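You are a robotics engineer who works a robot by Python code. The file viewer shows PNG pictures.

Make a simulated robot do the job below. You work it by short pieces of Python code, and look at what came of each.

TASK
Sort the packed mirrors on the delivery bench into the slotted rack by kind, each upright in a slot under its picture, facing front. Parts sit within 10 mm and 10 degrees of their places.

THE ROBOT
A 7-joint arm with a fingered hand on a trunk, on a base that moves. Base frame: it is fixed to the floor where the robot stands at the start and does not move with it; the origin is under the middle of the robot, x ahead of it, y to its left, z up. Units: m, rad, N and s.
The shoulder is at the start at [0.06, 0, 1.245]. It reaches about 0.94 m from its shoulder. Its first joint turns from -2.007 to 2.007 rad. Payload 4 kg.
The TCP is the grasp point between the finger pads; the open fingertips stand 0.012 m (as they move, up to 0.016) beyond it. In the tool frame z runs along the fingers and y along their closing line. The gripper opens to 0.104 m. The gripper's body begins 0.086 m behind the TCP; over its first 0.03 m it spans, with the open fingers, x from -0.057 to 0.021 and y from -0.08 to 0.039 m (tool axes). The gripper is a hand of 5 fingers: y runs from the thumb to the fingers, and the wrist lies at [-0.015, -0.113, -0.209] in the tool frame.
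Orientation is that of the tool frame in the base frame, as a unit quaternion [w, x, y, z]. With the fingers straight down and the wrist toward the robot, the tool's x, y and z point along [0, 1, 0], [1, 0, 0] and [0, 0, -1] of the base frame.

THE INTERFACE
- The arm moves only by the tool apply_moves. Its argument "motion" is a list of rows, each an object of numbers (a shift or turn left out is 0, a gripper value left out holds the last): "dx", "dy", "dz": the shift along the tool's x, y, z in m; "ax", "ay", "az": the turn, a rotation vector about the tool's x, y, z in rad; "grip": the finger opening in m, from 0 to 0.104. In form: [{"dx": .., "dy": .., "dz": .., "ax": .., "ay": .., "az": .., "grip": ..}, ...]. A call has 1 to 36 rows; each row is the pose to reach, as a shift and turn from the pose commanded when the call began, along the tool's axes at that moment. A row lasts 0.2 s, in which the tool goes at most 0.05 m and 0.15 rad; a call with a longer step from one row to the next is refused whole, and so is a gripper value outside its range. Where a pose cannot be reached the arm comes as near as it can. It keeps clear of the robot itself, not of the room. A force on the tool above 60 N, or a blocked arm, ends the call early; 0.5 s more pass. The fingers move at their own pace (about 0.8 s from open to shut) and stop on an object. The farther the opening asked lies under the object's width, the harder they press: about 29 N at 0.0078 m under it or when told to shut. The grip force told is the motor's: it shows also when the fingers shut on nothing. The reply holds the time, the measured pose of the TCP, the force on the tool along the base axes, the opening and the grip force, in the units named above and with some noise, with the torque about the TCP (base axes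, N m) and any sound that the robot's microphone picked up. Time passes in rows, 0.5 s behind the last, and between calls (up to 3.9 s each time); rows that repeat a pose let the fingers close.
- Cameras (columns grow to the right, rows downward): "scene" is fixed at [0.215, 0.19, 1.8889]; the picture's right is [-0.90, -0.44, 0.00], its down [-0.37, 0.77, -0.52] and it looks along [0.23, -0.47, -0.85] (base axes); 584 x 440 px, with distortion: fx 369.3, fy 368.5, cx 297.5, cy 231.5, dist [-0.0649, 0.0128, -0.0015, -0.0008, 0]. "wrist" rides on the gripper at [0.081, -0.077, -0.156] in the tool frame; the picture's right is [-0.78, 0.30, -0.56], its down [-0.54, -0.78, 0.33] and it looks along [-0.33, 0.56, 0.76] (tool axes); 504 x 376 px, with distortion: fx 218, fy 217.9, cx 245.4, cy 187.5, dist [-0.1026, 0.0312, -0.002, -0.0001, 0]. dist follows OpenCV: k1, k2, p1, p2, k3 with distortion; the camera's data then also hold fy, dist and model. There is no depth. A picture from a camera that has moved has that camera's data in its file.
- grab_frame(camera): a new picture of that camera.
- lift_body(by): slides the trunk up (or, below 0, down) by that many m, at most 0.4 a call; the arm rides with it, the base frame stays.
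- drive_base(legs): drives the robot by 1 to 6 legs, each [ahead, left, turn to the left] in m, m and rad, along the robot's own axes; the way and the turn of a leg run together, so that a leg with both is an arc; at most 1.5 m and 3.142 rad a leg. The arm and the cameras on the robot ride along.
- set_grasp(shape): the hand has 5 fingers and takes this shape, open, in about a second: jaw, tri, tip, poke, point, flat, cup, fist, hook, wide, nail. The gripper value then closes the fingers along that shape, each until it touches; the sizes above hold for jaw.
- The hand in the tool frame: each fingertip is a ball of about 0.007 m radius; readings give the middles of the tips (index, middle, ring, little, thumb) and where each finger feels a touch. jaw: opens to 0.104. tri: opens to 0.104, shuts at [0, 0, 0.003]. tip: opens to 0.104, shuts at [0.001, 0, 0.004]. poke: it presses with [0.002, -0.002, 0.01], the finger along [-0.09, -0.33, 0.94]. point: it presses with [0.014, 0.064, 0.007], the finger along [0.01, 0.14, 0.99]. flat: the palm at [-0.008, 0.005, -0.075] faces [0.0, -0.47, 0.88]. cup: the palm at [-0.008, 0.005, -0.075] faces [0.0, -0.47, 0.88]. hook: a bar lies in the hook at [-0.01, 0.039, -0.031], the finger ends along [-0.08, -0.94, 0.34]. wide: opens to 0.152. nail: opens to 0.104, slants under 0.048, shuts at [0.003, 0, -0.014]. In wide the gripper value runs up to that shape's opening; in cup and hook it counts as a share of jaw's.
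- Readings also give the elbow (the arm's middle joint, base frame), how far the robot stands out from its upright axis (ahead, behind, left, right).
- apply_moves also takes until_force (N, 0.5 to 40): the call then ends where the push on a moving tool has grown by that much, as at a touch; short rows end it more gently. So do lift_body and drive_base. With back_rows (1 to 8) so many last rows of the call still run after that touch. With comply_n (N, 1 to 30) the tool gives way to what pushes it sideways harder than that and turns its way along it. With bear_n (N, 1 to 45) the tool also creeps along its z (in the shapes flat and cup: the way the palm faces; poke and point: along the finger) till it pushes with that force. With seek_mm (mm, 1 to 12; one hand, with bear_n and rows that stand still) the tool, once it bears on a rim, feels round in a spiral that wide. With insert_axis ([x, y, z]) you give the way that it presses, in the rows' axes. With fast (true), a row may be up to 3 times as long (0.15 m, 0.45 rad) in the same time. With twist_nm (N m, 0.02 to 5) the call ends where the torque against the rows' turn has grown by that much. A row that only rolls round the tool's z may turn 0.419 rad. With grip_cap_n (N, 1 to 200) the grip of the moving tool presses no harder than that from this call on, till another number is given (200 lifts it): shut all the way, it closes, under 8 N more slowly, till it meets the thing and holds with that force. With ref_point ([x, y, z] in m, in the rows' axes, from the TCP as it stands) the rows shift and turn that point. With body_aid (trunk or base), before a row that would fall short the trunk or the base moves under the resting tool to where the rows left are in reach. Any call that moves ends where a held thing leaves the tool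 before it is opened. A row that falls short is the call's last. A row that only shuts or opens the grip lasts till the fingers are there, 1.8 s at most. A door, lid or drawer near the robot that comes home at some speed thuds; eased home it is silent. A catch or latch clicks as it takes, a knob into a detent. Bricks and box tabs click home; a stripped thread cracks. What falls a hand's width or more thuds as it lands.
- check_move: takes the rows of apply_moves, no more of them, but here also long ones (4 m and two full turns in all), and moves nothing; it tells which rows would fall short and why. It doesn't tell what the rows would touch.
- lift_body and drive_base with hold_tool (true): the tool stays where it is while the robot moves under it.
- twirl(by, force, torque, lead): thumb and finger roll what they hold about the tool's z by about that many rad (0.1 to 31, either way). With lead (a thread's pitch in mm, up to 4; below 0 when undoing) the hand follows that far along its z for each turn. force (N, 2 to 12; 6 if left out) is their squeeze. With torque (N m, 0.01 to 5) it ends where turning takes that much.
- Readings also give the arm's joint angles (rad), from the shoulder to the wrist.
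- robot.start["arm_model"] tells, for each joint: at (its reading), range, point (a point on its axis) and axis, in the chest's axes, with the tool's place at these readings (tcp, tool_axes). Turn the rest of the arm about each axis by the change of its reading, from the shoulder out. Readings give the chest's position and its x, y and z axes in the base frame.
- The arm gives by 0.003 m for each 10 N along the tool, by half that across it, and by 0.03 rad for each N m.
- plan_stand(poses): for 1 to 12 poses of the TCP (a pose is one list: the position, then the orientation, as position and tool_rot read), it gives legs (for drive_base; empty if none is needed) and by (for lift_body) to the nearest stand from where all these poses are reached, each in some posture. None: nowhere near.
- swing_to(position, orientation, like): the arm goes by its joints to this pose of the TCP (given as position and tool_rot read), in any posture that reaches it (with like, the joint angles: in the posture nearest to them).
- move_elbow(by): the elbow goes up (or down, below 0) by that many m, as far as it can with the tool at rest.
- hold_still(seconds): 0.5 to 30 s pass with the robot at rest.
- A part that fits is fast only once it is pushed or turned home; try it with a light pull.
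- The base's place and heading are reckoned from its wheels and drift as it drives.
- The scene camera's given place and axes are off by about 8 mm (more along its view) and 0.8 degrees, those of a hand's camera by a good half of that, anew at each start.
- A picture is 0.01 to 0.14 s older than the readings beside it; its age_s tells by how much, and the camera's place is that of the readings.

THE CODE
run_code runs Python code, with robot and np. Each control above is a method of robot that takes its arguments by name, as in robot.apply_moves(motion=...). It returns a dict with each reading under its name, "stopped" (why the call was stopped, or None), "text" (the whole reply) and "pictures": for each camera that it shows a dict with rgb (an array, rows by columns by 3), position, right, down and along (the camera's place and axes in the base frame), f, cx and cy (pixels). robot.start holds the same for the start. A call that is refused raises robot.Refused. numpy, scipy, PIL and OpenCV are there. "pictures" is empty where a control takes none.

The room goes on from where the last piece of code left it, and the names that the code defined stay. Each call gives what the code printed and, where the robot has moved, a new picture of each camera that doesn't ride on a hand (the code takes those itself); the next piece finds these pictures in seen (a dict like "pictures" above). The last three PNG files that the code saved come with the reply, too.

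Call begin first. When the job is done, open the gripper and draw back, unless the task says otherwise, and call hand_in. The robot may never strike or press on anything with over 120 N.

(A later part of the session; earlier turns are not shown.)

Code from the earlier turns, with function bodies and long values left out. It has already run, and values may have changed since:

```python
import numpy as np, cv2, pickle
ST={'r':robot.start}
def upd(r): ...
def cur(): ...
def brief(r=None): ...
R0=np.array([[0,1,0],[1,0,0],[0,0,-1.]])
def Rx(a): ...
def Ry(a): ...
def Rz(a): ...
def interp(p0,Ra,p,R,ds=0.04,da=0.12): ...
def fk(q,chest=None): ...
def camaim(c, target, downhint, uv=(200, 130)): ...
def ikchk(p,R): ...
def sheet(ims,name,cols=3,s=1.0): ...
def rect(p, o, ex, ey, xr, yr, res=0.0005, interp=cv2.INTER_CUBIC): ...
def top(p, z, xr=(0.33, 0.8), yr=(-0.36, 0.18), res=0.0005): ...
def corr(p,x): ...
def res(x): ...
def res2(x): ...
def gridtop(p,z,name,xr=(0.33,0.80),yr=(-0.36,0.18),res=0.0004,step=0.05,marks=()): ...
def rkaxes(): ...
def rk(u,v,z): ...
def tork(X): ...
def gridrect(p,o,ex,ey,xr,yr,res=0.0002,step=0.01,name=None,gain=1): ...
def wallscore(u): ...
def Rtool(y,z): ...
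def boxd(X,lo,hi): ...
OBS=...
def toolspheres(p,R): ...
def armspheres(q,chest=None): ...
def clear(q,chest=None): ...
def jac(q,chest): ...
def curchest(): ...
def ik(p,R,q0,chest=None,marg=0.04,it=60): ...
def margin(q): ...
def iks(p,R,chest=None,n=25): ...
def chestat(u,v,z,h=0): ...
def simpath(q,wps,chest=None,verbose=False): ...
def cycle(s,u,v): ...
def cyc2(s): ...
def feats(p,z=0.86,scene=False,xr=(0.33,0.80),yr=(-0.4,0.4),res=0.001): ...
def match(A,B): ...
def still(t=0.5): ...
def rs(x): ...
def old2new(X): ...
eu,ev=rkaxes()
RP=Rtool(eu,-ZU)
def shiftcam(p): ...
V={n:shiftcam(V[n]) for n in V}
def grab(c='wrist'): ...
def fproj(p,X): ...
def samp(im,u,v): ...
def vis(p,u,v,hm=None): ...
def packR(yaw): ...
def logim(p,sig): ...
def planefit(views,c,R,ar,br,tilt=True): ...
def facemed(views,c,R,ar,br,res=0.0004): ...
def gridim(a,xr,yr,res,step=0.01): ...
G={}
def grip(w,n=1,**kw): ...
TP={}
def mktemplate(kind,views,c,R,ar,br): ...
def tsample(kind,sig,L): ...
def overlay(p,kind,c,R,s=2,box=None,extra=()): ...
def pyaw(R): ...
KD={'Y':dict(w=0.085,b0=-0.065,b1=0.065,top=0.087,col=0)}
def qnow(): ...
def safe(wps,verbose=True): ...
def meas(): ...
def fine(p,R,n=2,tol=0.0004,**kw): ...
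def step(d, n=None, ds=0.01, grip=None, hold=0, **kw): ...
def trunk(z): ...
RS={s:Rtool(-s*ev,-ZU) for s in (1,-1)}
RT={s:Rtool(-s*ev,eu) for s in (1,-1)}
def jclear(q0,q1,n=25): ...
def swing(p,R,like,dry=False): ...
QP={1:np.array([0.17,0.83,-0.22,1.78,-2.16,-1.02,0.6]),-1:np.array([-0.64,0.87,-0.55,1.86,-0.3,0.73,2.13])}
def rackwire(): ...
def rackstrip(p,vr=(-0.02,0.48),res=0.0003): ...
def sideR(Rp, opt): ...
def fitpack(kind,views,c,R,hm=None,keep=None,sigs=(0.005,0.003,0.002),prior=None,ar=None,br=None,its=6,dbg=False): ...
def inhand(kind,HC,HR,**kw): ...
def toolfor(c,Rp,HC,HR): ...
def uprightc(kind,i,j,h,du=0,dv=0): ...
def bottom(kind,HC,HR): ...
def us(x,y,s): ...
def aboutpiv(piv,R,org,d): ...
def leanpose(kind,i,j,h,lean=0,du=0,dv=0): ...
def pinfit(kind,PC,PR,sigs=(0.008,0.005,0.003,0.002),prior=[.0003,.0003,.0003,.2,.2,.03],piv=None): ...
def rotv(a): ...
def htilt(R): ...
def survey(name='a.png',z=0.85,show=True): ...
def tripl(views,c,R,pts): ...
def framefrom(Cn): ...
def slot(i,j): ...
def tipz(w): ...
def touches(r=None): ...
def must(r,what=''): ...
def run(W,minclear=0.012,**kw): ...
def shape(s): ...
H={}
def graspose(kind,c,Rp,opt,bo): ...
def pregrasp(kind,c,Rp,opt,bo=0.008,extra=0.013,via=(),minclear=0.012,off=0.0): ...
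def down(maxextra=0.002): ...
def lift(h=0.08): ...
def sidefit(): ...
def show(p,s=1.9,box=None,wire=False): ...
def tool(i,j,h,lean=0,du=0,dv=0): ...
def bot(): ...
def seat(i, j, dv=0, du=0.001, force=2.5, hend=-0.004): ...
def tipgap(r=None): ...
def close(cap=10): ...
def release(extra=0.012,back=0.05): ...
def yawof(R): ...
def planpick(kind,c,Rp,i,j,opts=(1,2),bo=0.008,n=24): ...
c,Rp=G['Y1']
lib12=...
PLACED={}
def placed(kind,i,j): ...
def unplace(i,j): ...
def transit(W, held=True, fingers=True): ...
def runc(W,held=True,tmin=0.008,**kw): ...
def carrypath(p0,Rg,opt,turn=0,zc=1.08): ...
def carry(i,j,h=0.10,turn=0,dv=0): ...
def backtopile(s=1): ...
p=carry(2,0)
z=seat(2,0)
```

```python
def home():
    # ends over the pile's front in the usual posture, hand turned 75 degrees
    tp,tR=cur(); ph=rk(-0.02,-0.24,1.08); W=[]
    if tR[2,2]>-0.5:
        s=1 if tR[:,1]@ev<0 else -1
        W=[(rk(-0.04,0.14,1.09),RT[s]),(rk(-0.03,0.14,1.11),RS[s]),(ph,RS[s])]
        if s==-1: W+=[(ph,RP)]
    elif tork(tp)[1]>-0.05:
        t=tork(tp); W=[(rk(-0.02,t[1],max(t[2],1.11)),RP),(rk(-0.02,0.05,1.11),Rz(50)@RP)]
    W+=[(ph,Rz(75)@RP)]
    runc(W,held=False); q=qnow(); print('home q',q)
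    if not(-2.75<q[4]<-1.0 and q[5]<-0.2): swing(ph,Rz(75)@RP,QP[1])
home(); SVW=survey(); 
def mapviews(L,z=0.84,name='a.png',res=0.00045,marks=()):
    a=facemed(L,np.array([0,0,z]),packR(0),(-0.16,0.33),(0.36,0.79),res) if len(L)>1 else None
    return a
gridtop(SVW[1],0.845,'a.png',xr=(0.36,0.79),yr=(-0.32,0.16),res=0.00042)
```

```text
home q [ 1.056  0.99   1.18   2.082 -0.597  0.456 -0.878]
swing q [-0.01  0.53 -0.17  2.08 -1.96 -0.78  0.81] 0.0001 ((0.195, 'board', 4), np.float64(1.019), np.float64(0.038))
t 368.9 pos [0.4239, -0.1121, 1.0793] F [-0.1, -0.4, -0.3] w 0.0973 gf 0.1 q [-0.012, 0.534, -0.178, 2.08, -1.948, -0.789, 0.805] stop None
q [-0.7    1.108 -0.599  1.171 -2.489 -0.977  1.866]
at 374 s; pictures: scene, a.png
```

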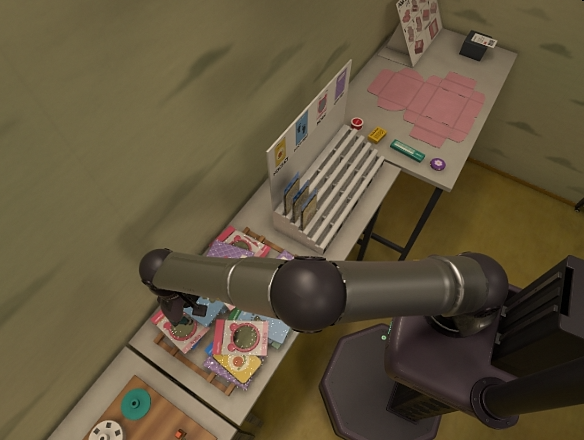

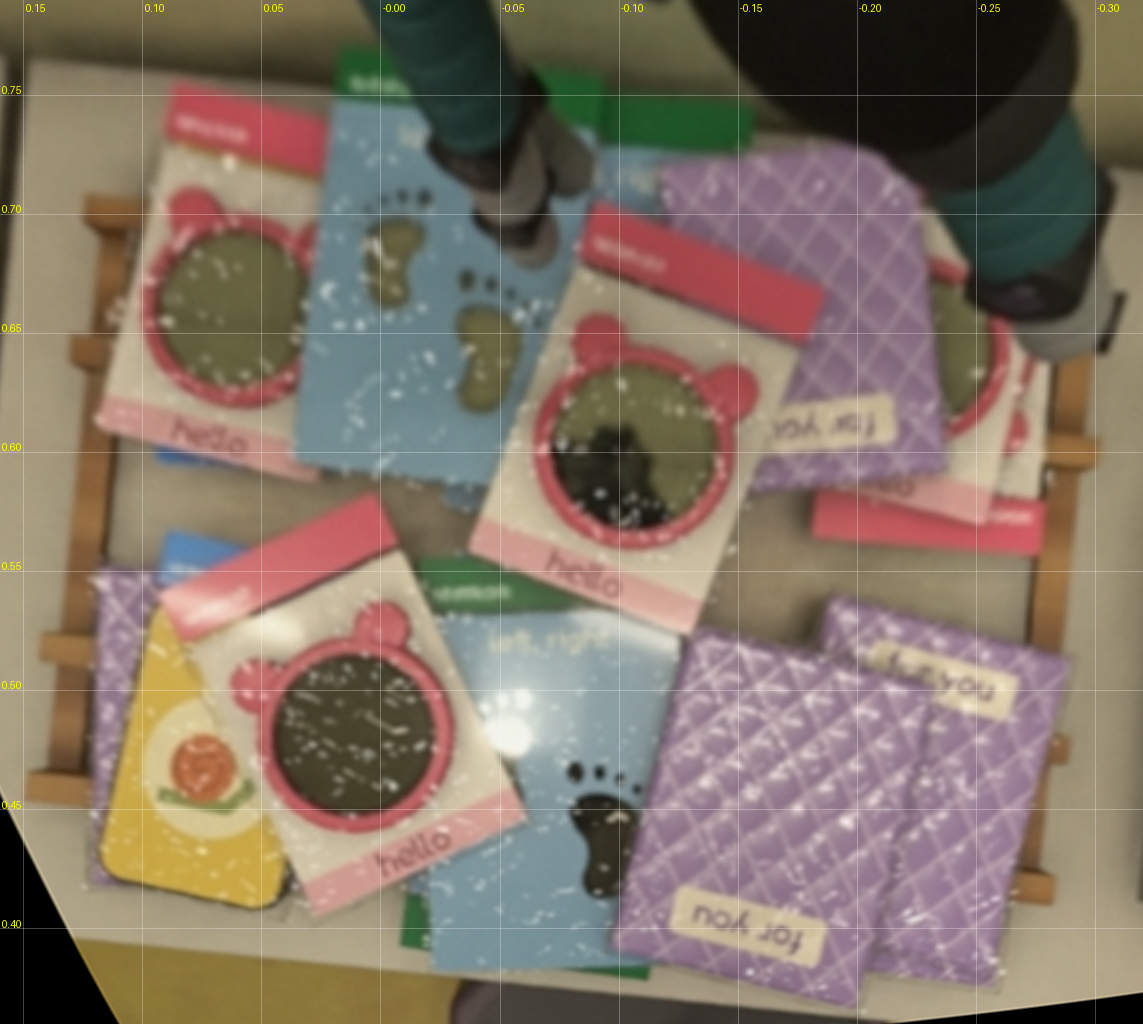

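```python
cq=np.array([0.449,-0.165,0.846]); Rq=packR(166)
print(planefit(SVW,cq,Rq,(-.045,.045),(-.06,.06)))
cf=np.array([0.668,-0.03,0.846]); Rf=packR(-6)
print(planefit(SVW+[V['c6'],V['c7'],V['c8']],cf,Rf,(-.045,.02),(0,.07)))
sheet([gridrect(p,cq,Rq[:,0],Rq[:,1],(-.07,.07),(-.09,.11),0.00028) for p in SVW]+[gridrect(p,cf,Rf[:,0],Rf[:,1],(-.07,.07),(-.09,.11),0.00028) for p in (SVW[1],V['c6'],V['c8'])],'a.png',3)
```

```text
(array([ 0.449, -0.165,  0.846]), array([[ 0.2415, -0.97  , -0.0261],
       [ 0.9699,  0.2422, -0.0251],
       [ 0.0306, -0.0192,  0.9993]]))
(array([ 0.668 , -0.03  ,  0.8463]), array([[-0.1057,  0.9937,  0.0385],
       [-0.9927, -0.1031, -0.0631],
       [-0.0587, -0.0449,  0.9973]]))
at 374 s; pictures: a.png
```

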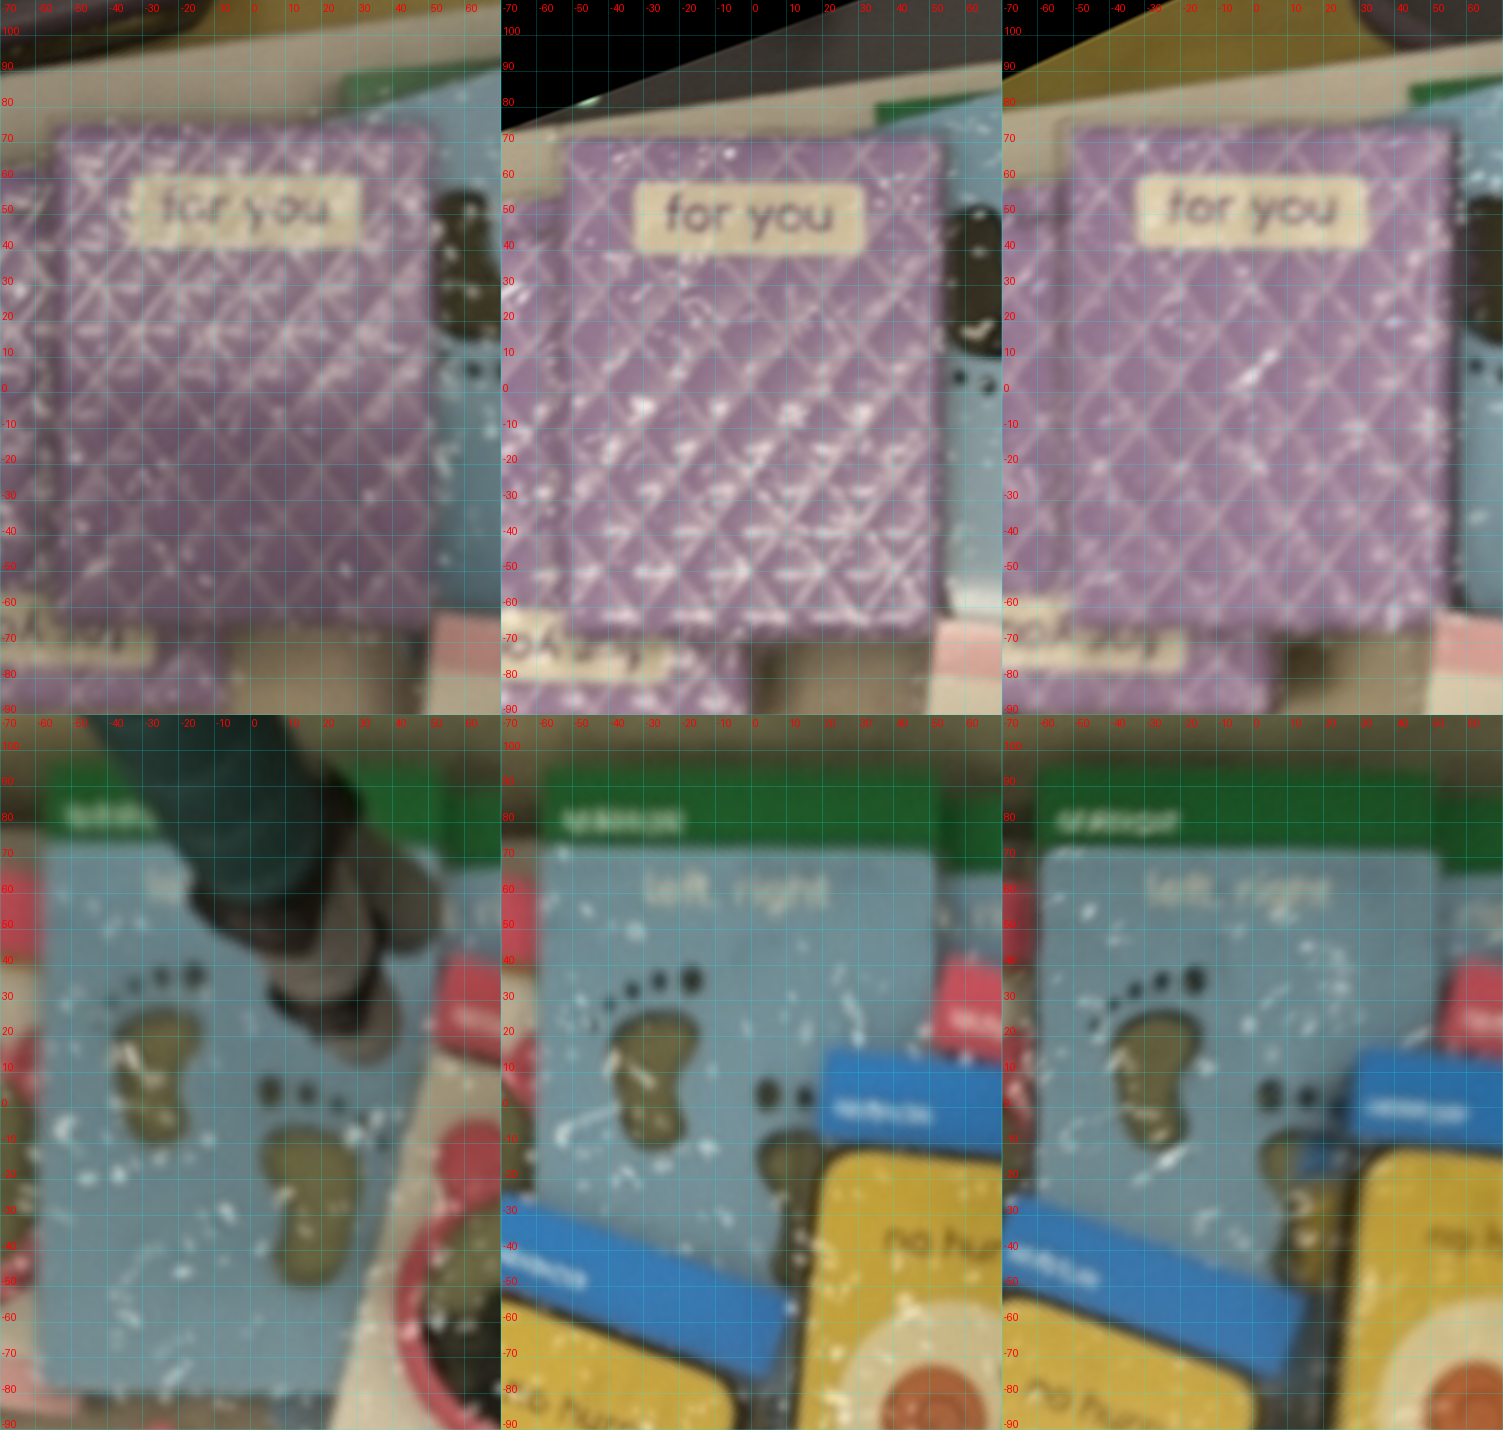

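```python
cq2=cq+Rq@[0,0.0035,0]
mktemplate('Q',SVW,cq2,Rq,(-.07,.07),(-.09,.09)); TP['Q'].update(far=(-.055,.055),fbr=(-.071,.071))
KD['Q']=dict(w=0.108,b0=-0.072,b1=0.072,top=0.072,col=3,t=0.0085,org=(0,0.060,-0.00425))
cc,RR,q=fitpack('Q',SVW,cq2,Rq); print(cc,RR[:,2],pyaw(RR),q)
cc,RR,q=fitpack('Q',[V[n] for n in ('c0','c1','c3','c5','c6','p3','r4')],cq2,Rq,br=(0.005,0.071)); print(cc,RR[:,2],pyaw(RR),q)
G['Q1']=(cq2,Rq); c,Rp=G['Q1']; pg,Rg=graspose('Q',c,Rp,2,0.017)
run([(rk(0.03,-0.24,1.06),Rz(75)@RP),(pg+[0,0,0.12],Rg)])
W=[(pg,Rg)]+carrypath(pg,Rg,2)+[(rk(*(slot(4,3)+[-0.008,0,0.19])),RT[-1]),(rk(*(slot(4,3)+[0,0,0.088])),RT[-1])]
safe(W);
```

```text
[ 0.4454 -0.1644  0.845 ] [-0.0003  0.0111  0.9999] 166.01664913928929 [0.71 0.8  0.86]
[ 0.4455 -0.1639  0.8467] [-0.027   0.0081  0.9996] 166.184241499999 [0.68 0.67 0.67 0.83 0.81 0.78 0.72]
  q [ 0.15  1.25 -0.12  1.75 -1.67 -0.77  0.21] m 0.74 e 0.000 jump 0.07 (0.07, 'p20', 18) elb [-0.06 -0.12  1.4 ]
  q [ 0.07  0.84 -0.23  1.95 -1.87 -0.87  0.48] m 0.70 e 0.000 jump 0.08 (0.085, 'p20', 18) elb [-0.13 -0.15  1.52]
  q [-0.02  0.71 -0.25  1.96 -1.95 -0.89  0.66] m 0.69 e 0.000 jump 0.09 (0.146, 'board', 18) elb [-0.16 -0.17  1.55]
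  q [-0.19  0.59 -0.25  2.27 -0.77 -0.46  0.53] m 0.38 e 0.000 jump 0.16 (0.163, 'board', 18) elb [-0.2  -0.2   1.58]
  q [-1.08  0.83 -0.87  2.21  0.47  0.03  0.71] m 0.35 e 0.000 jump 0.16 (0.213, 'p20', 2) elb [-0.29 -0.38  1.52]
  q [-1.22  1.28 -1.21  1.84  0.65  0.99  1.5 ] m 0.48 e 0.000 jump 0.11 (0.218, 'wall', 0) elb [-0.31 -0.47  1.39]
  q [-1.14  1.14 -1.3   2.07  0.62  0.81  1.26] m 0.58 e 0.000 jump 0.07 (0.2, 'board', 0) elb [-0.29 -0.44  1.44]
  q [-0.21  0.93 -1.07  1.98  0.62  0.33  0.61] m 0.53 e 0.000 jump 0.10 (0.103, 'board', 0) elb [-0.12 -0.23  1.5 ]
  q [ 1.12  1.34  0.1   2.1  -0.36 -1.81  1.38] m 0.19 e 0.000 jump 0.24 (0.122, 'board', 0) elb [-0.21  0.15  1.37]
  q [ 1.12  1.37  0.09  1.23 -0.41 -1.03  1.69] m 0.28 e 0.000 jump 0.12 (0.1, 'board', 2) elb [-0.21  0.15  1.36]
  q [ 1.1   1.66  0.09  0.94 -0.42 -1.04  1.7 ] m 0.84 e 0.000 jump 0.09 (0.031, 'w3', 2) elb [-0.2   0.15  1.26]
  check: every row is in reach
at 377 s; pictures: scene
```

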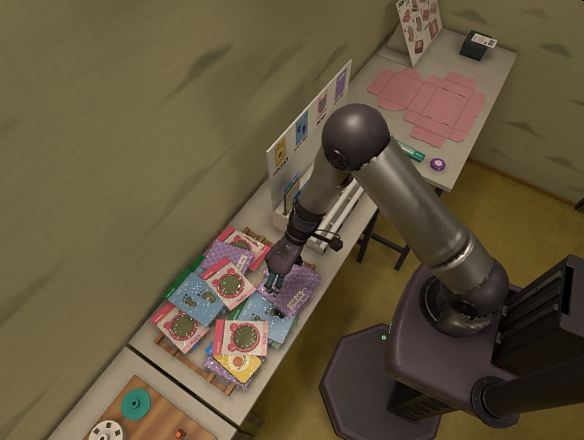

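```python
pregrasp('Q',c,Rp,2,bo=0.017); a=grab(); down(); b=grab(); close(); p=lift(); sheet([overlay(b,'Q',c,Rp,1.9),show(p)],'a.png',2)
```

```text
q [ 0.1   0.97 -0.19  1.91 -1.8  -0.83  0.38] m 0.74 e 0.000 jump 0.07 (0.121, 'p20', 3) elb [-0.1  -0.14  1.49]
  q [ 0.15  1.25 -0.12  1.75 -1.67 -0.77  0.21] m 0.77 e 0.000 jump 0.07 (0.07, 'p20', 18) elb [-0.06 -0.12  1.4 ]
down: h -0.0035 target -0.0022 touched no touch [0.4, -0.2, 0.9]
h now 0.0005
closed 0.0978 0.1073 10.0 [-0.34, -1.22, 4.23] touch: [[0.0049, 0.0528, 0.0016], [-0.0111, 0.0528, 0.0026], [-0.0271, 0.0534, 0.002], -, [-0.0003, -0.057, 0.0026]]
t 392.2 pos [0.429, -0.1598, 0.8603] F [0.5, -0.1, -1.1] w 0.0853 gf 9.8 q [0.15, 1.21, -0.129, 1.78, -1.684, -0.777, 0.225] stop stopped in row 7: the held thing left the tool; the commanded pose is now the measured one
    joints allow a turn about the tool's z of: [6.283, -4.538]
    stopped in row 7: the held thing left the tool; the commanded pose is now the measured one
Traceback (most recent call last):
  File "code73", line 2, in <module>
    pregrasp('Q',c,Rp,2,bo=0.017); a=grab(); down(); b=grab(); close(); p=lift(); sheet([overlay(b,'Q',c,Rp,1.9),show(p)],'a.png',2)
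                                                                          ~~~~^^
RuntimeError: stopped: lift
at 392 s; pictures: scene
```

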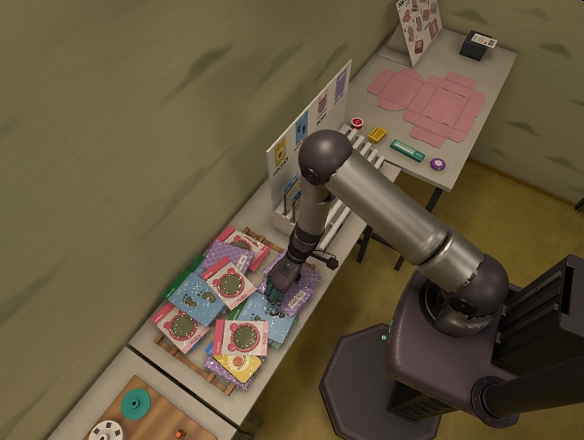

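```python
x=grab(); step([0,0,0.03]); grip(0.125); step([0,0,0.06]); still(); y=grab()
cc,RR,q=fitpack('Q',[x,y],c,Rp); print(cc-c,RR[:,2],pyaw(RR),q)
sheet([overlay(b,'Q',c,Rp,1.9),overlay(x,'Q',c,Rp,1.9),overlay(y,'Q',cc,RR,1.9)],'a.png',2)
```

```text
[-0.0007 -0.0035 -0.002 ] [-0.0085 -0.0159  0.9998] 166.0550629455579 [0.67 0.76]
at 399 s; pictures: scene, a.png
```

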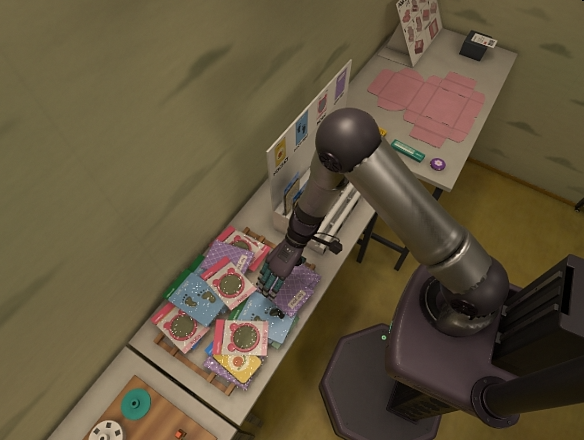

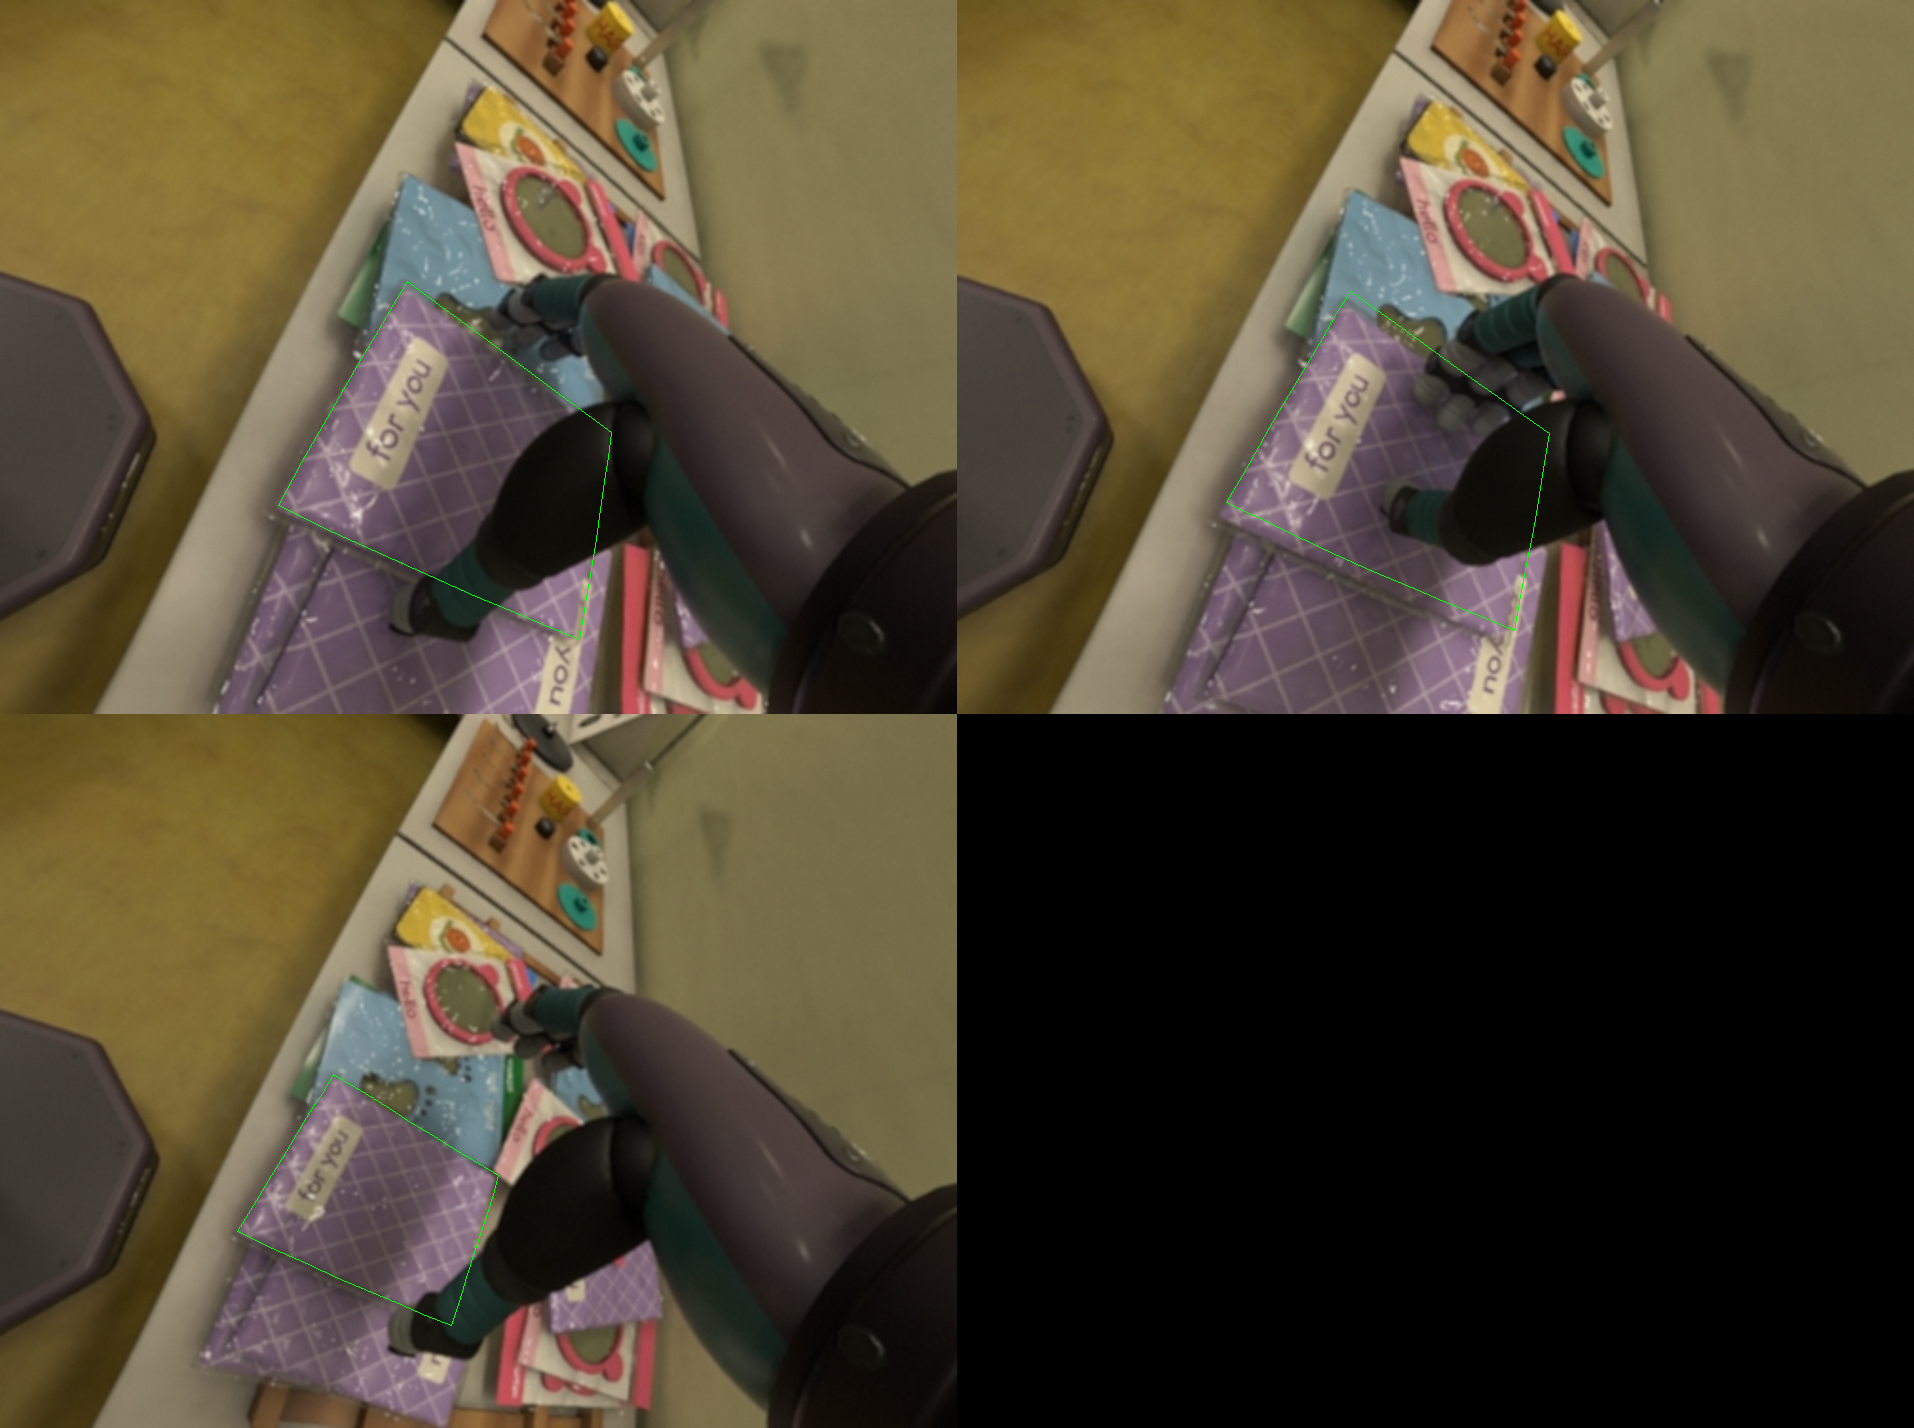

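```python
lib13=r'''
import re
def touchlist(r):
    l=touches(r)
    if l=='no touch': return [None]*5
    return [None if t=='-' else np.array(eval(t)) for t in re.findall(r'\[[-0-9., e]+\]|(?<![\d\[])-(?![\d])',l[8:-1])]
def tipstat(n=4):
    T=[];C=[];F=[]
    for k in range(n):
        r=step([0,0,1e-5*(-1)**k],n=1); T.append(r['fingertips']); C.append(touchlist(r)); F.append(r['contact_force'])
    T=np.mean(T,0); s=[]
    for i,nm in enumerate('imrlt'):
        c=[x[i] for x in C if x[i] is not None]
        if c: s.append('%s ctr %.1f touch %.1f (dy %.1f)'%(nm,T[i,2]*1000,np.mean(c,0)[2]*1000,(np.mean(c,0)[1]-T[i,1])*1000))
    print('  tips:','; '.join(s),'F',np.mean(F,0).round(1),'gap %.4f'%((T[0,1]+T[1,1])/2-T[4,1]-0.014))
def graspose(kind,c,Rp,opt,bo,ax=None,ay=None):
    if ax is None: ax=0 if kind=='Y' else -1.2
    if ay is None: ay=0 if kind=='Y' else 3
    return c+Rp[:,1]*bo,sideR(Rp,opt)@Rx(ax)@Ry(ay)
def pregrasp(kind,c,Rp,opt,bo=0.008,extra=0.011,via=(),minclear=0.012,off=0.0,ax=None,ay=None):
    k=KD[kind]; pg,Rg=graspose(kind,c,Rp,opt,bo,ax,ay); pg=pg+Rg[:,1]*off; n=Rp[:,2]
    shape('tri' if kind=='Y' else 'wide')
    wo=k['w']+extra; grip(min(wo+0.002,0.104) if kind=='Y' else wo)
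    simpath(qnow(),list(via)+[(pg+n*0.10,Rg),(pg,Rg)],None,True)
    run(list(via)+[(pg+n*0.08,Rg)],minclear); run([(pg+n*0.025,Rg)],minclear,ds=0.02); fine(pg+n*0.025,Rg)
    H.clear(); H.update(kind=kind,c=c,Rp=Rp,opt=opt,pg=pg,Rg=Rg,wo=wo); print('gap',round(tipgap(),4))
def hgt(): return float((meas()[0]-H['c'])@H['Rp'][:,2])
def down2(low=-0.0055,force=3.0):
    n=H['Rp'][:,2]
    r=step(-n*(hgt()-0.010),ds=0.005,until_force=3)
    if r['stopped']: brief(r); raise RuntimeError('early touch at %.4f'%hgt())
    r=step(-n*(hgt()-low),ds=0.001,until_force=force,hold=1); hh=hgt()
    print('down: h %.4f'%hh,'touched' if r['stopped'] else 'free',touches(r),r['contact_force']); H['touched']=bool(r['stopped'])
    if hh>0.003: raise RuntimeError('too high to grip')
    return H['touched']
def close(cap=8,bear=None):
    k=KD[H['kind']]
    r=grip(0.0,1,grip_cap_n=cap,**({'bear_n':bear} if bear else {})); r=still(); print('closed h %.4f'%hgt(),r['grip_force'],r['mean force'],r['stopped']); tipstat()
    tp,tR=meas(); H['HC']=tR.T@(H['c']-tp); H['HC'][1]=0; H['HR']=H['Rg'].T@H['Rp']
    if abs(tipgap()-k['w']+0.002)>0.006: raise RuntimeError('width odd')
def testlift(h=0.008):
    must(step(H['Rp'][:,2]*h,ds=0.002),'lift'); tipstat(3); must(still(3.0),'hold'); tipstat(3)
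'''
open('lib13.py','w').write(lib13); exec(lib13)
c=np.r_[cc[:2],0.845]; G['Q1']=(c,Rp)
pregrasp('Q',c,Rp,2,bo=0.015); down2(force=3.5); tipstat()
```

```text
q [ 0.11  0.99 -0.21  1.86 -1.86 -0.89  0.46] m 0.79 e 0.000 jump 0.08 (0.111, 'p20', 3) elb [-0.1  -0.14  1.48]
  q [ 0.16  1.27 -0.15  1.7  -1.75 -0.82  0.31] m 0.82 e 0.000 jump 0.07 (0.055, 'p20', 18) elb [-0.06 -0.12  1.39]
gap 0.1194
down: h -0.0033 touched touch: [-, [-0.0149, 0.0707, 0.0068], -, -, -] [-0.5, 0.3, 1.3]
  tips: m ctr -0.3 touch 6.6 (dy 3.1) F [-0.4  0.4  1. ] gap 0.1202
at 409 s; pictures: scene
```

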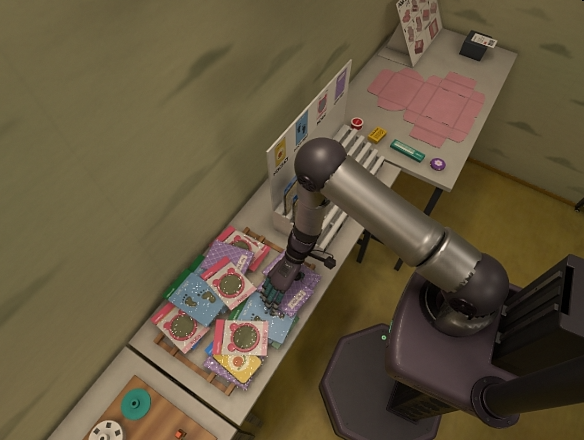

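```python
r=upd(robot.apply_moves(motion=[{}]*5,bear_n=4)); print(hgt()); tipstat()
close(8,bear=4)
```

```text
-0.0019638146930184286
  tips: m ctr -0.5 touch 7.2 (dy 2.5); t ctr -2.4 touch 4.1 (dy 0.7) F [-0.8 -0.8  4.5] gap 0.1205
closed h -0.0014 7.9 [-0.17, -0.52, 7.61] None
  tips: i ctr 1.9 touch 2.0 (dy -4.9); m ctr 2.9 touch 10.2 (dy 2.9); r ctr 0.5 touch -0.3 (dy -5.2); t ctr 1.3 touch 0.3 (dy 5.8) F [-0.2  0.1  9.4] gap 0.1084
at 415 s; pictures: scene
```

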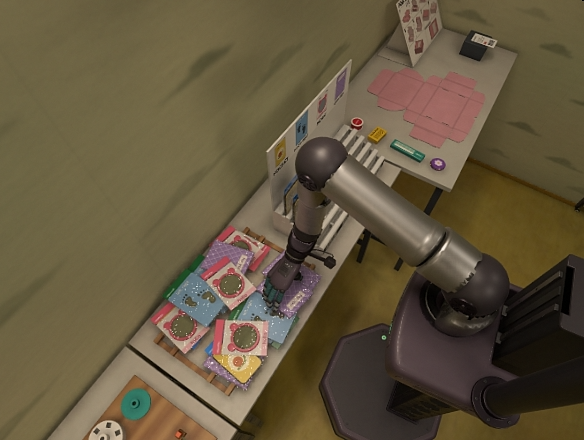

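```python
testlift(0.010)
```

```text
tips: i ctr 3.8 touch 8.0 (dy -0.2); m ctr 3.3 touch 8.6 (dy -0.8); r ctr 0.4 touch 3.3 (dy -3.3); t ctr 3.3 touch 6.0 (dy 2.0) F [-0.2  0.7  5.3] gap 0.0943
  tips: i ctr 4.7 touch 10.9 (dy 2.8); m ctr 4.5 touch 11.2 (dy 1.8); t ctr 3.9 touch 10.0 (dy 0.3) F [0.7 0.4 7.7] gap 0.0868
at 422 s; pictures: scene
```

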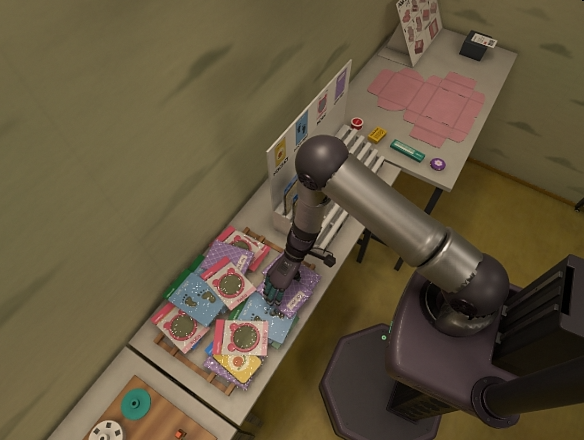

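```python
step([0,0,0.02]); grip(0.125); step([0,0,0.05]); still(); y=grab()
cc,RR,q=fitpack('Q',[y],c,Rp,prior=[.01,.01,.0003,.003,.003,.1]); print(cc-c,RR[:,2],pyaw(RR),q)
c=np.r_[cc[:2],0.845]; Rp=packR(pyaw(RR))
pregrasp('Q',c,Rp,2,bo=0.012); down2(force=3.5); tipstat(2)
r=grip(0.0,1,grip_cap_n=4); print('cap4',hgt(),r['grip_force']); tipstat(3)
for k in range(5):
    r=step([0,0,0.001],n=1); print('h %.4f'%hgt(),r['grip_force'],r['stopped']); tipstat(2)
overlay(grab(),'Q',c,Rp,4,(120,100,360,340)).save('a.png')
```

```text
[-0.0006  0.0036  0.    ] [-0.0001  0.      1.    ] 165.86171561923788 [0.76]
  q [ 0.09  1.   -0.22  1.85 -1.84 -0.9   0.46] m 0.80 e 0.000 jump 0.04 (0.105, 'p20', 4) elb [-0.1  -0.15  1.48]
  q [ 0.14  1.28 -0.16  1.69 -1.73 -0.83  0.32] m 0.83 e 0.000 jump 0.07 (0.056, 'p20', 18) elb [-0.06 -0.13  1.39]
gap 0.1198
down: h -0.0027 touched touch: [-, [-0.0152, 0.0698, 0.0069], -, -, -] [0.2, -0.3, 0.3]
  tips: m ctr -0.2 touch 6.3 (dy 2.6) F [ 0.1 -0.2  1.2] gap 0.1195
cap4 -0.000761824041934922 1.8
  tips: i ctr 2.2 touch 2.0 (dy -6.5); m ctr 2.6 touch 10.2 (dy 2.7); r ctr -0.2 touch -0.2 (dy -4.4); t ctr 0.3 touch 0.5 (dy 5.1) F [ 0.7 -0.1  7.2] gap 0.1098
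h -0.0003 3.9 None
  tips: i ctr 2.1 touch 1.9 (dy -5.6); m ctr 2.7 touch 10.2 (dy 3.5); r ctr -0.2 touch 0.1 (dy -6.2); t ctr 0.1 touch -0.8 (dy 5.8) F [0.4 0.8 4.9] gap 0.1094
h 0.0001 3.9 None
  tips: i ctr 2.1 touch 1.9 (dy -5.6); m ctr 2.8 touch 10.4 (dy 1.4); r ctr -0.2 touch 0.9 (dy -5.4); t ctr -0.3 touch -0.5 (dy 6.2) F [0.4 0.5 3.6] gap 0.1094
h -0.0014 3.9 None
  tips: i ctr 2.1 touch 1.9 (dy -5.5); m ctr 3.1 touch 10.1 (dy 2.8); r ctr -0.2 touch 0.9 (dy -4.9); t ctr 0.2 touch -2.0 (dy 5.7) F [0.9 0.6 2.3] gap 0.1084
h 0.0009 3.5 None
  tips: i ctr 2.1 touch 3.0 (dy -5.4); r ctr -0.2 touch 0.9 (dy -5.0); t ctr 0.2 touch -1.6 (dy 5.7) F [0.9 0.4 0.1] gap 0.1084
h 0.0012 4.0 None
  tips: i ctr 3.2 touch 3.0 (dy -5.8); r ctr -0.2 touch 1.9 (dy -5.3); t ctr 0.2 touch -1.0 (dy 6.4) F [ 0.1  0.2 -0.8] gap 0.1084
at 444 s; pictures: scene, a.png
```

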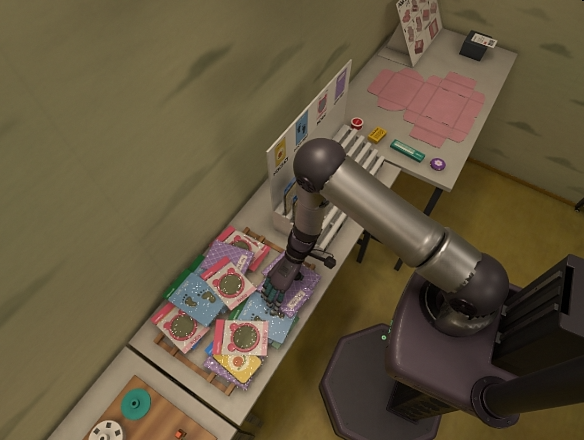

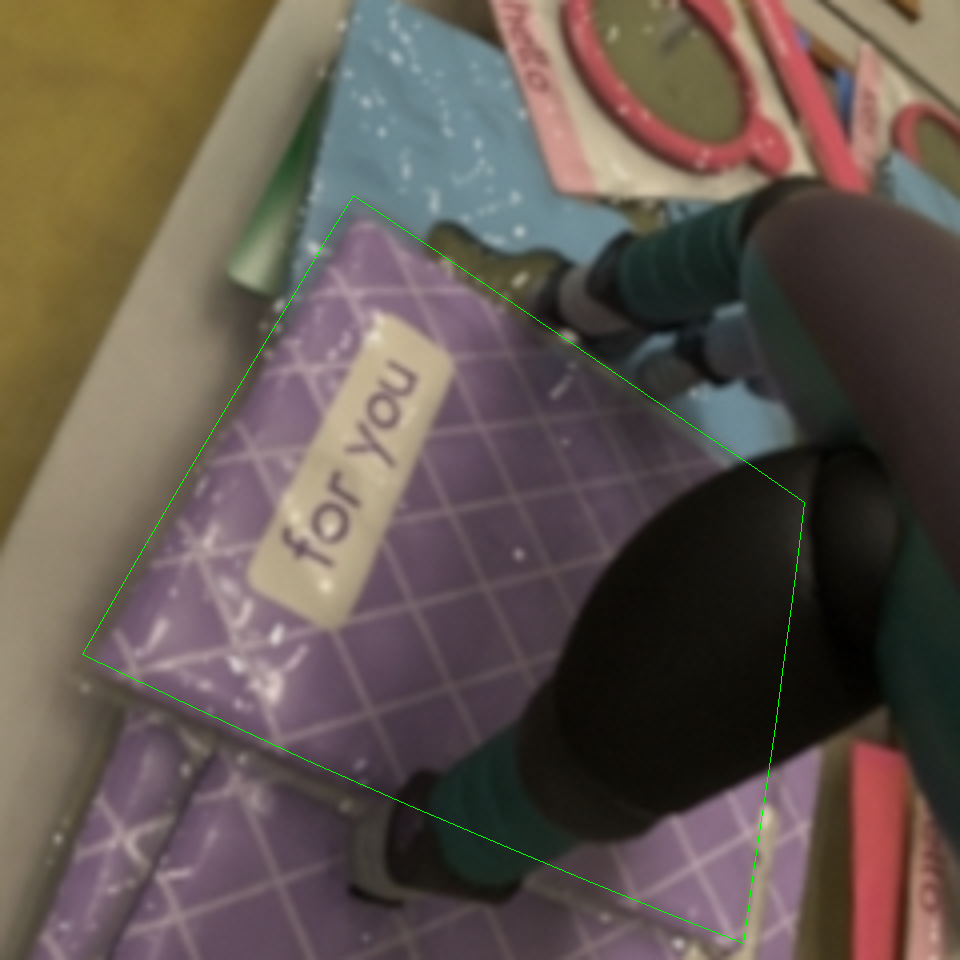

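```python
r=step(-Rp[:,0]*0.047+Rp[:,1]*0.004-[0,0,0.0003],ds=0.003,until_force=4); brief(r); tipstat(2)
step([0,0,-0.0005],n=1); grip(0.122); must(step([0,0,0.07],ds=0.01)); still(); y=grab()
cc,RR,q=fitpack('Q',[y],c-Rp[:,0]*0.047+Rp[:,1]*0.004,Rp,prior=[.01,.01,.0003,.003,.003,.1]); print(cc,RR[:,2],pyaw(RR),q)
c=np.r_[cc[:2],0.845]; Rp=packR(pyaw(RR))
gridtop(y,0.837,'a.png',xr=(0.36,0.6),yr=(-0.32,-0.05),res=0.0003,step=0.01)
```

```text
t 447.2 pos [0.415, -0.204, 0.8477] F [-0.2, 1.0, 2.4] w 0.1063 gf 4.2 q [0.204, 1.274, -0.216, 1.714, -1.766, -0.901, 0.258] stop None
    touch: [[0.0063, 0.053, 0.0047], -, [-0.0275, 0.0536, 0.0033], -, [-0.0004, -0.0566, -0.0004]]
    joints allow a turn about the tool's z of: [6.283, -4.363]
  tips: i ctr 3.2 touch 5.7 (dy -5.6); r ctr -0.2 touch 2.6 (dy -4.9); t ctr -0.1 touch -1.7 (dy 5.9) F [-0.2 -0.7  1.6] gap 0.1086
[ 0.4287 -0.2108  0.845 ] [-0.0001  0.      1.    ] 165.5929212204791 [0.75]
at 452 s; pictures: scene, a.png
```

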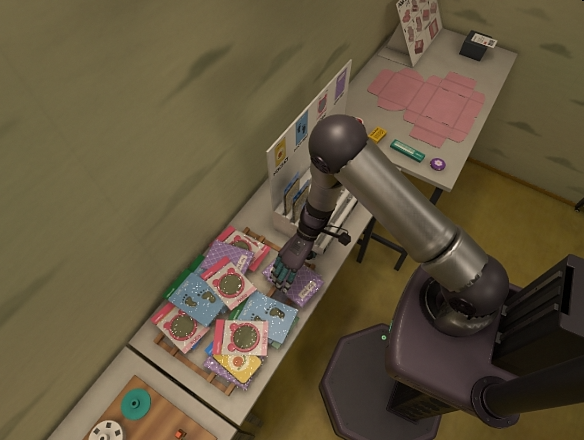

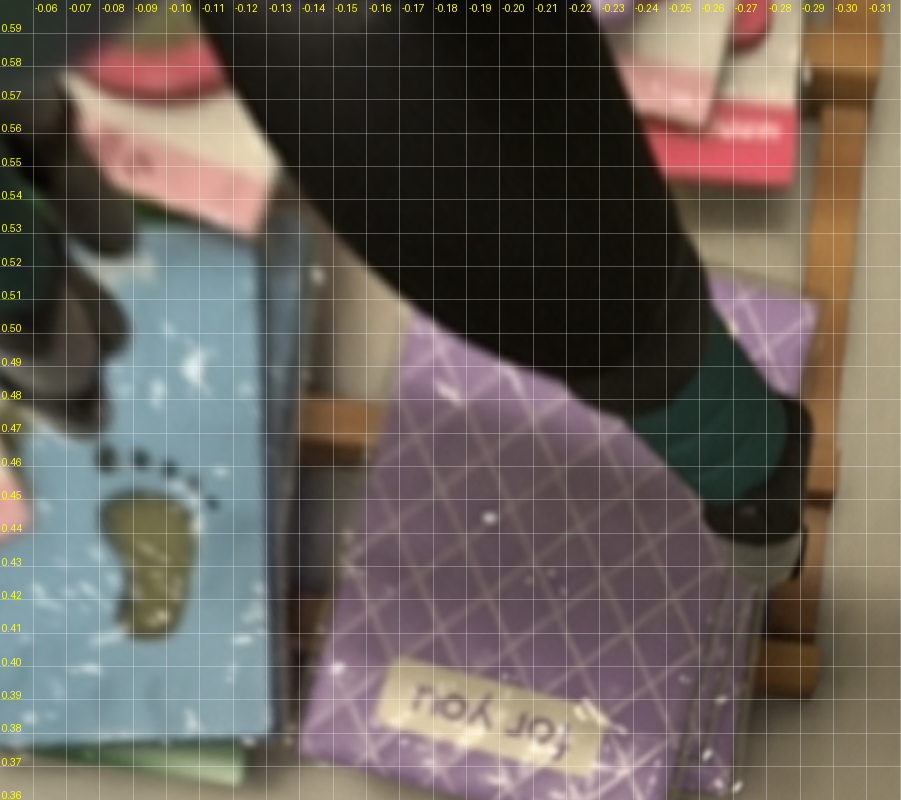

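```python
KD['Q']['w']=0.110
pregrasp('Q',c,Rp,2,bo=0.010,extra=0.008,ax=0.6,ay=3,minclear=0.005); down2(low=-0.008,force=2.5); tipstat(2)
if H['touched']: step([0,0,0.0015],n=1,hold=1)
print(hgt()); close(6)
for k in range(3):
    r=step([0,0,0.002],n=2); print('h %.4f'%hgt(),r['grip_force'],r['stopped']); tipstat(2)
```

```text
q [ 0.12  1.   -0.31  1.86 -1.88 -0.95  0.43] m 0.80 e 0.000 jump 0.08 (0.082, 'p20', 3) elb [-0.09 -0.13  1.48]
  q [ 0.18  1.27 -0.23  1.7  -1.77 -0.88  0.29] m 0.83 e 0.000 jump 0.07 (0.039, 'p20', 18) elb [-0.06 -0.11  1.39]
gap 0.1173
down: h -0.0087 free touch: [-, -, -, -, [0.0002, -0.0609, 0.0018]] [0.4, -0.1, 0.6]
  tips: t ctr -1.7 touch 0.3 (dy 6.8) F [-0.4 -0.4  0.2] gap 0.1182
-0.008989126889282995
closed h -0.0078 5.4 [-0.21, -0.57, 1.68] None
  tips: i ctr 2.2 touch -8.1 (dy -7.4); m ctr 4.1 touch 2.1 (dy -5.0); r ctr 0.7 touch -1.1 (dy -5.5); t ctr -0.2 touch -4.9 (dy 6.0) F [-0.1 -0.4  1.9] gap 0.1088
h -0.0079 6.0 None
  tips: i ctr 2.3 touch -8.4 (dy -8.8); m ctr 3.9 touch 2.1 (dy -6.2); r ctr 0.7 touch -0.7 (dy -5.5); t ctr -0.7 touch -6.2 (dy 6.4) F [-0.2  0.3 -1. ] gap 0.1084
h -0.0041 5.6 None
  tips: i ctr 2.3 touch -8.4 (dy -8.3); m ctr 3.9 touch 1.3 (dy -4.9); r ctr 0.7 touch -0.8 (dy -5.5); t ctr -0.7 touch -7.0 (dy 5.7) F [ 0.2  0.5 -0.8] gap 0.1084
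h -0.0007 6.0 None
  tips: i ctr 2.3 touch -8.1 (dy -8.2); m ctr 3.9 touch -0.1 (dy -4.5); r ctr 0.7 touch -0.8 (dy -5.4); t ctr -0.7 touch -7.3 (dy 5.4) F [ 0.1 -0.1 -0.6] gap 0.1084
at 469 s; pictures: scene
```

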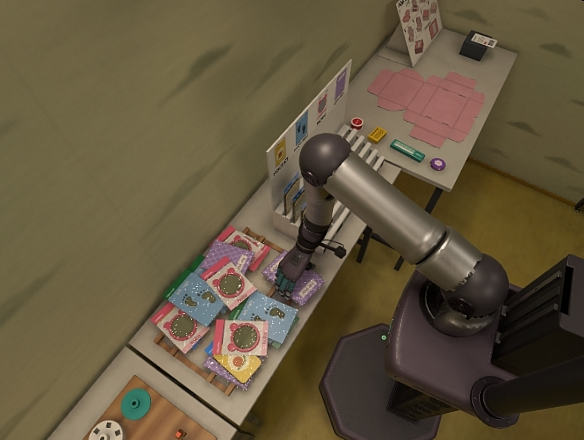

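```python
must(step([0,0,0.012],ds=0.003)); r=still(2.0); print(r['mean force']); tipstat(3); x=grab()
p=lift(0.05); tipstat(3); sheet([show(x),show(p)],'a.png',2)
```

```text
[-0.05, 0.04, -0.89]
  tips: i ctr 2.3 touch -8.0 (dy -7.9); m ctr 4.7 touch -0.1 (dy -3.2); r ctr 0.7 touch -1.1 (dy -5.5); t ctr -0.7 touch -6.9 (dy 6.1) F [ 0.3 -0.1 -1.3] gap 0.1077
lifted 0.1082 [-0.07, -0.02, -0.67] touch: [[0.0056, 0.0515, -0.0069], [-0.01, 0.0527, 0.001], [-0.028, 0.051, -0.0012], -, [0.0006, -0.0581, -0.0073]]
inhand [-0.0097  0.     -0.0084] -> [-0.0109 -0.0025 -0.0084] rot [ 0.2  0.1 -0.9] [0.74]
  tips: i ctr 2.5 touch -8.1 (dy -8.0); m ctr 4.6 touch -0.3 (dy -3.5); r ctr 0.5 touch -1.3 (dy -5.0); t ctr -0.8 touch -6.9 (dy 5.9) F [ 0.1 -0.  -1. ] gap 0.1079
at 478 s; pictures: scene, a.png
```

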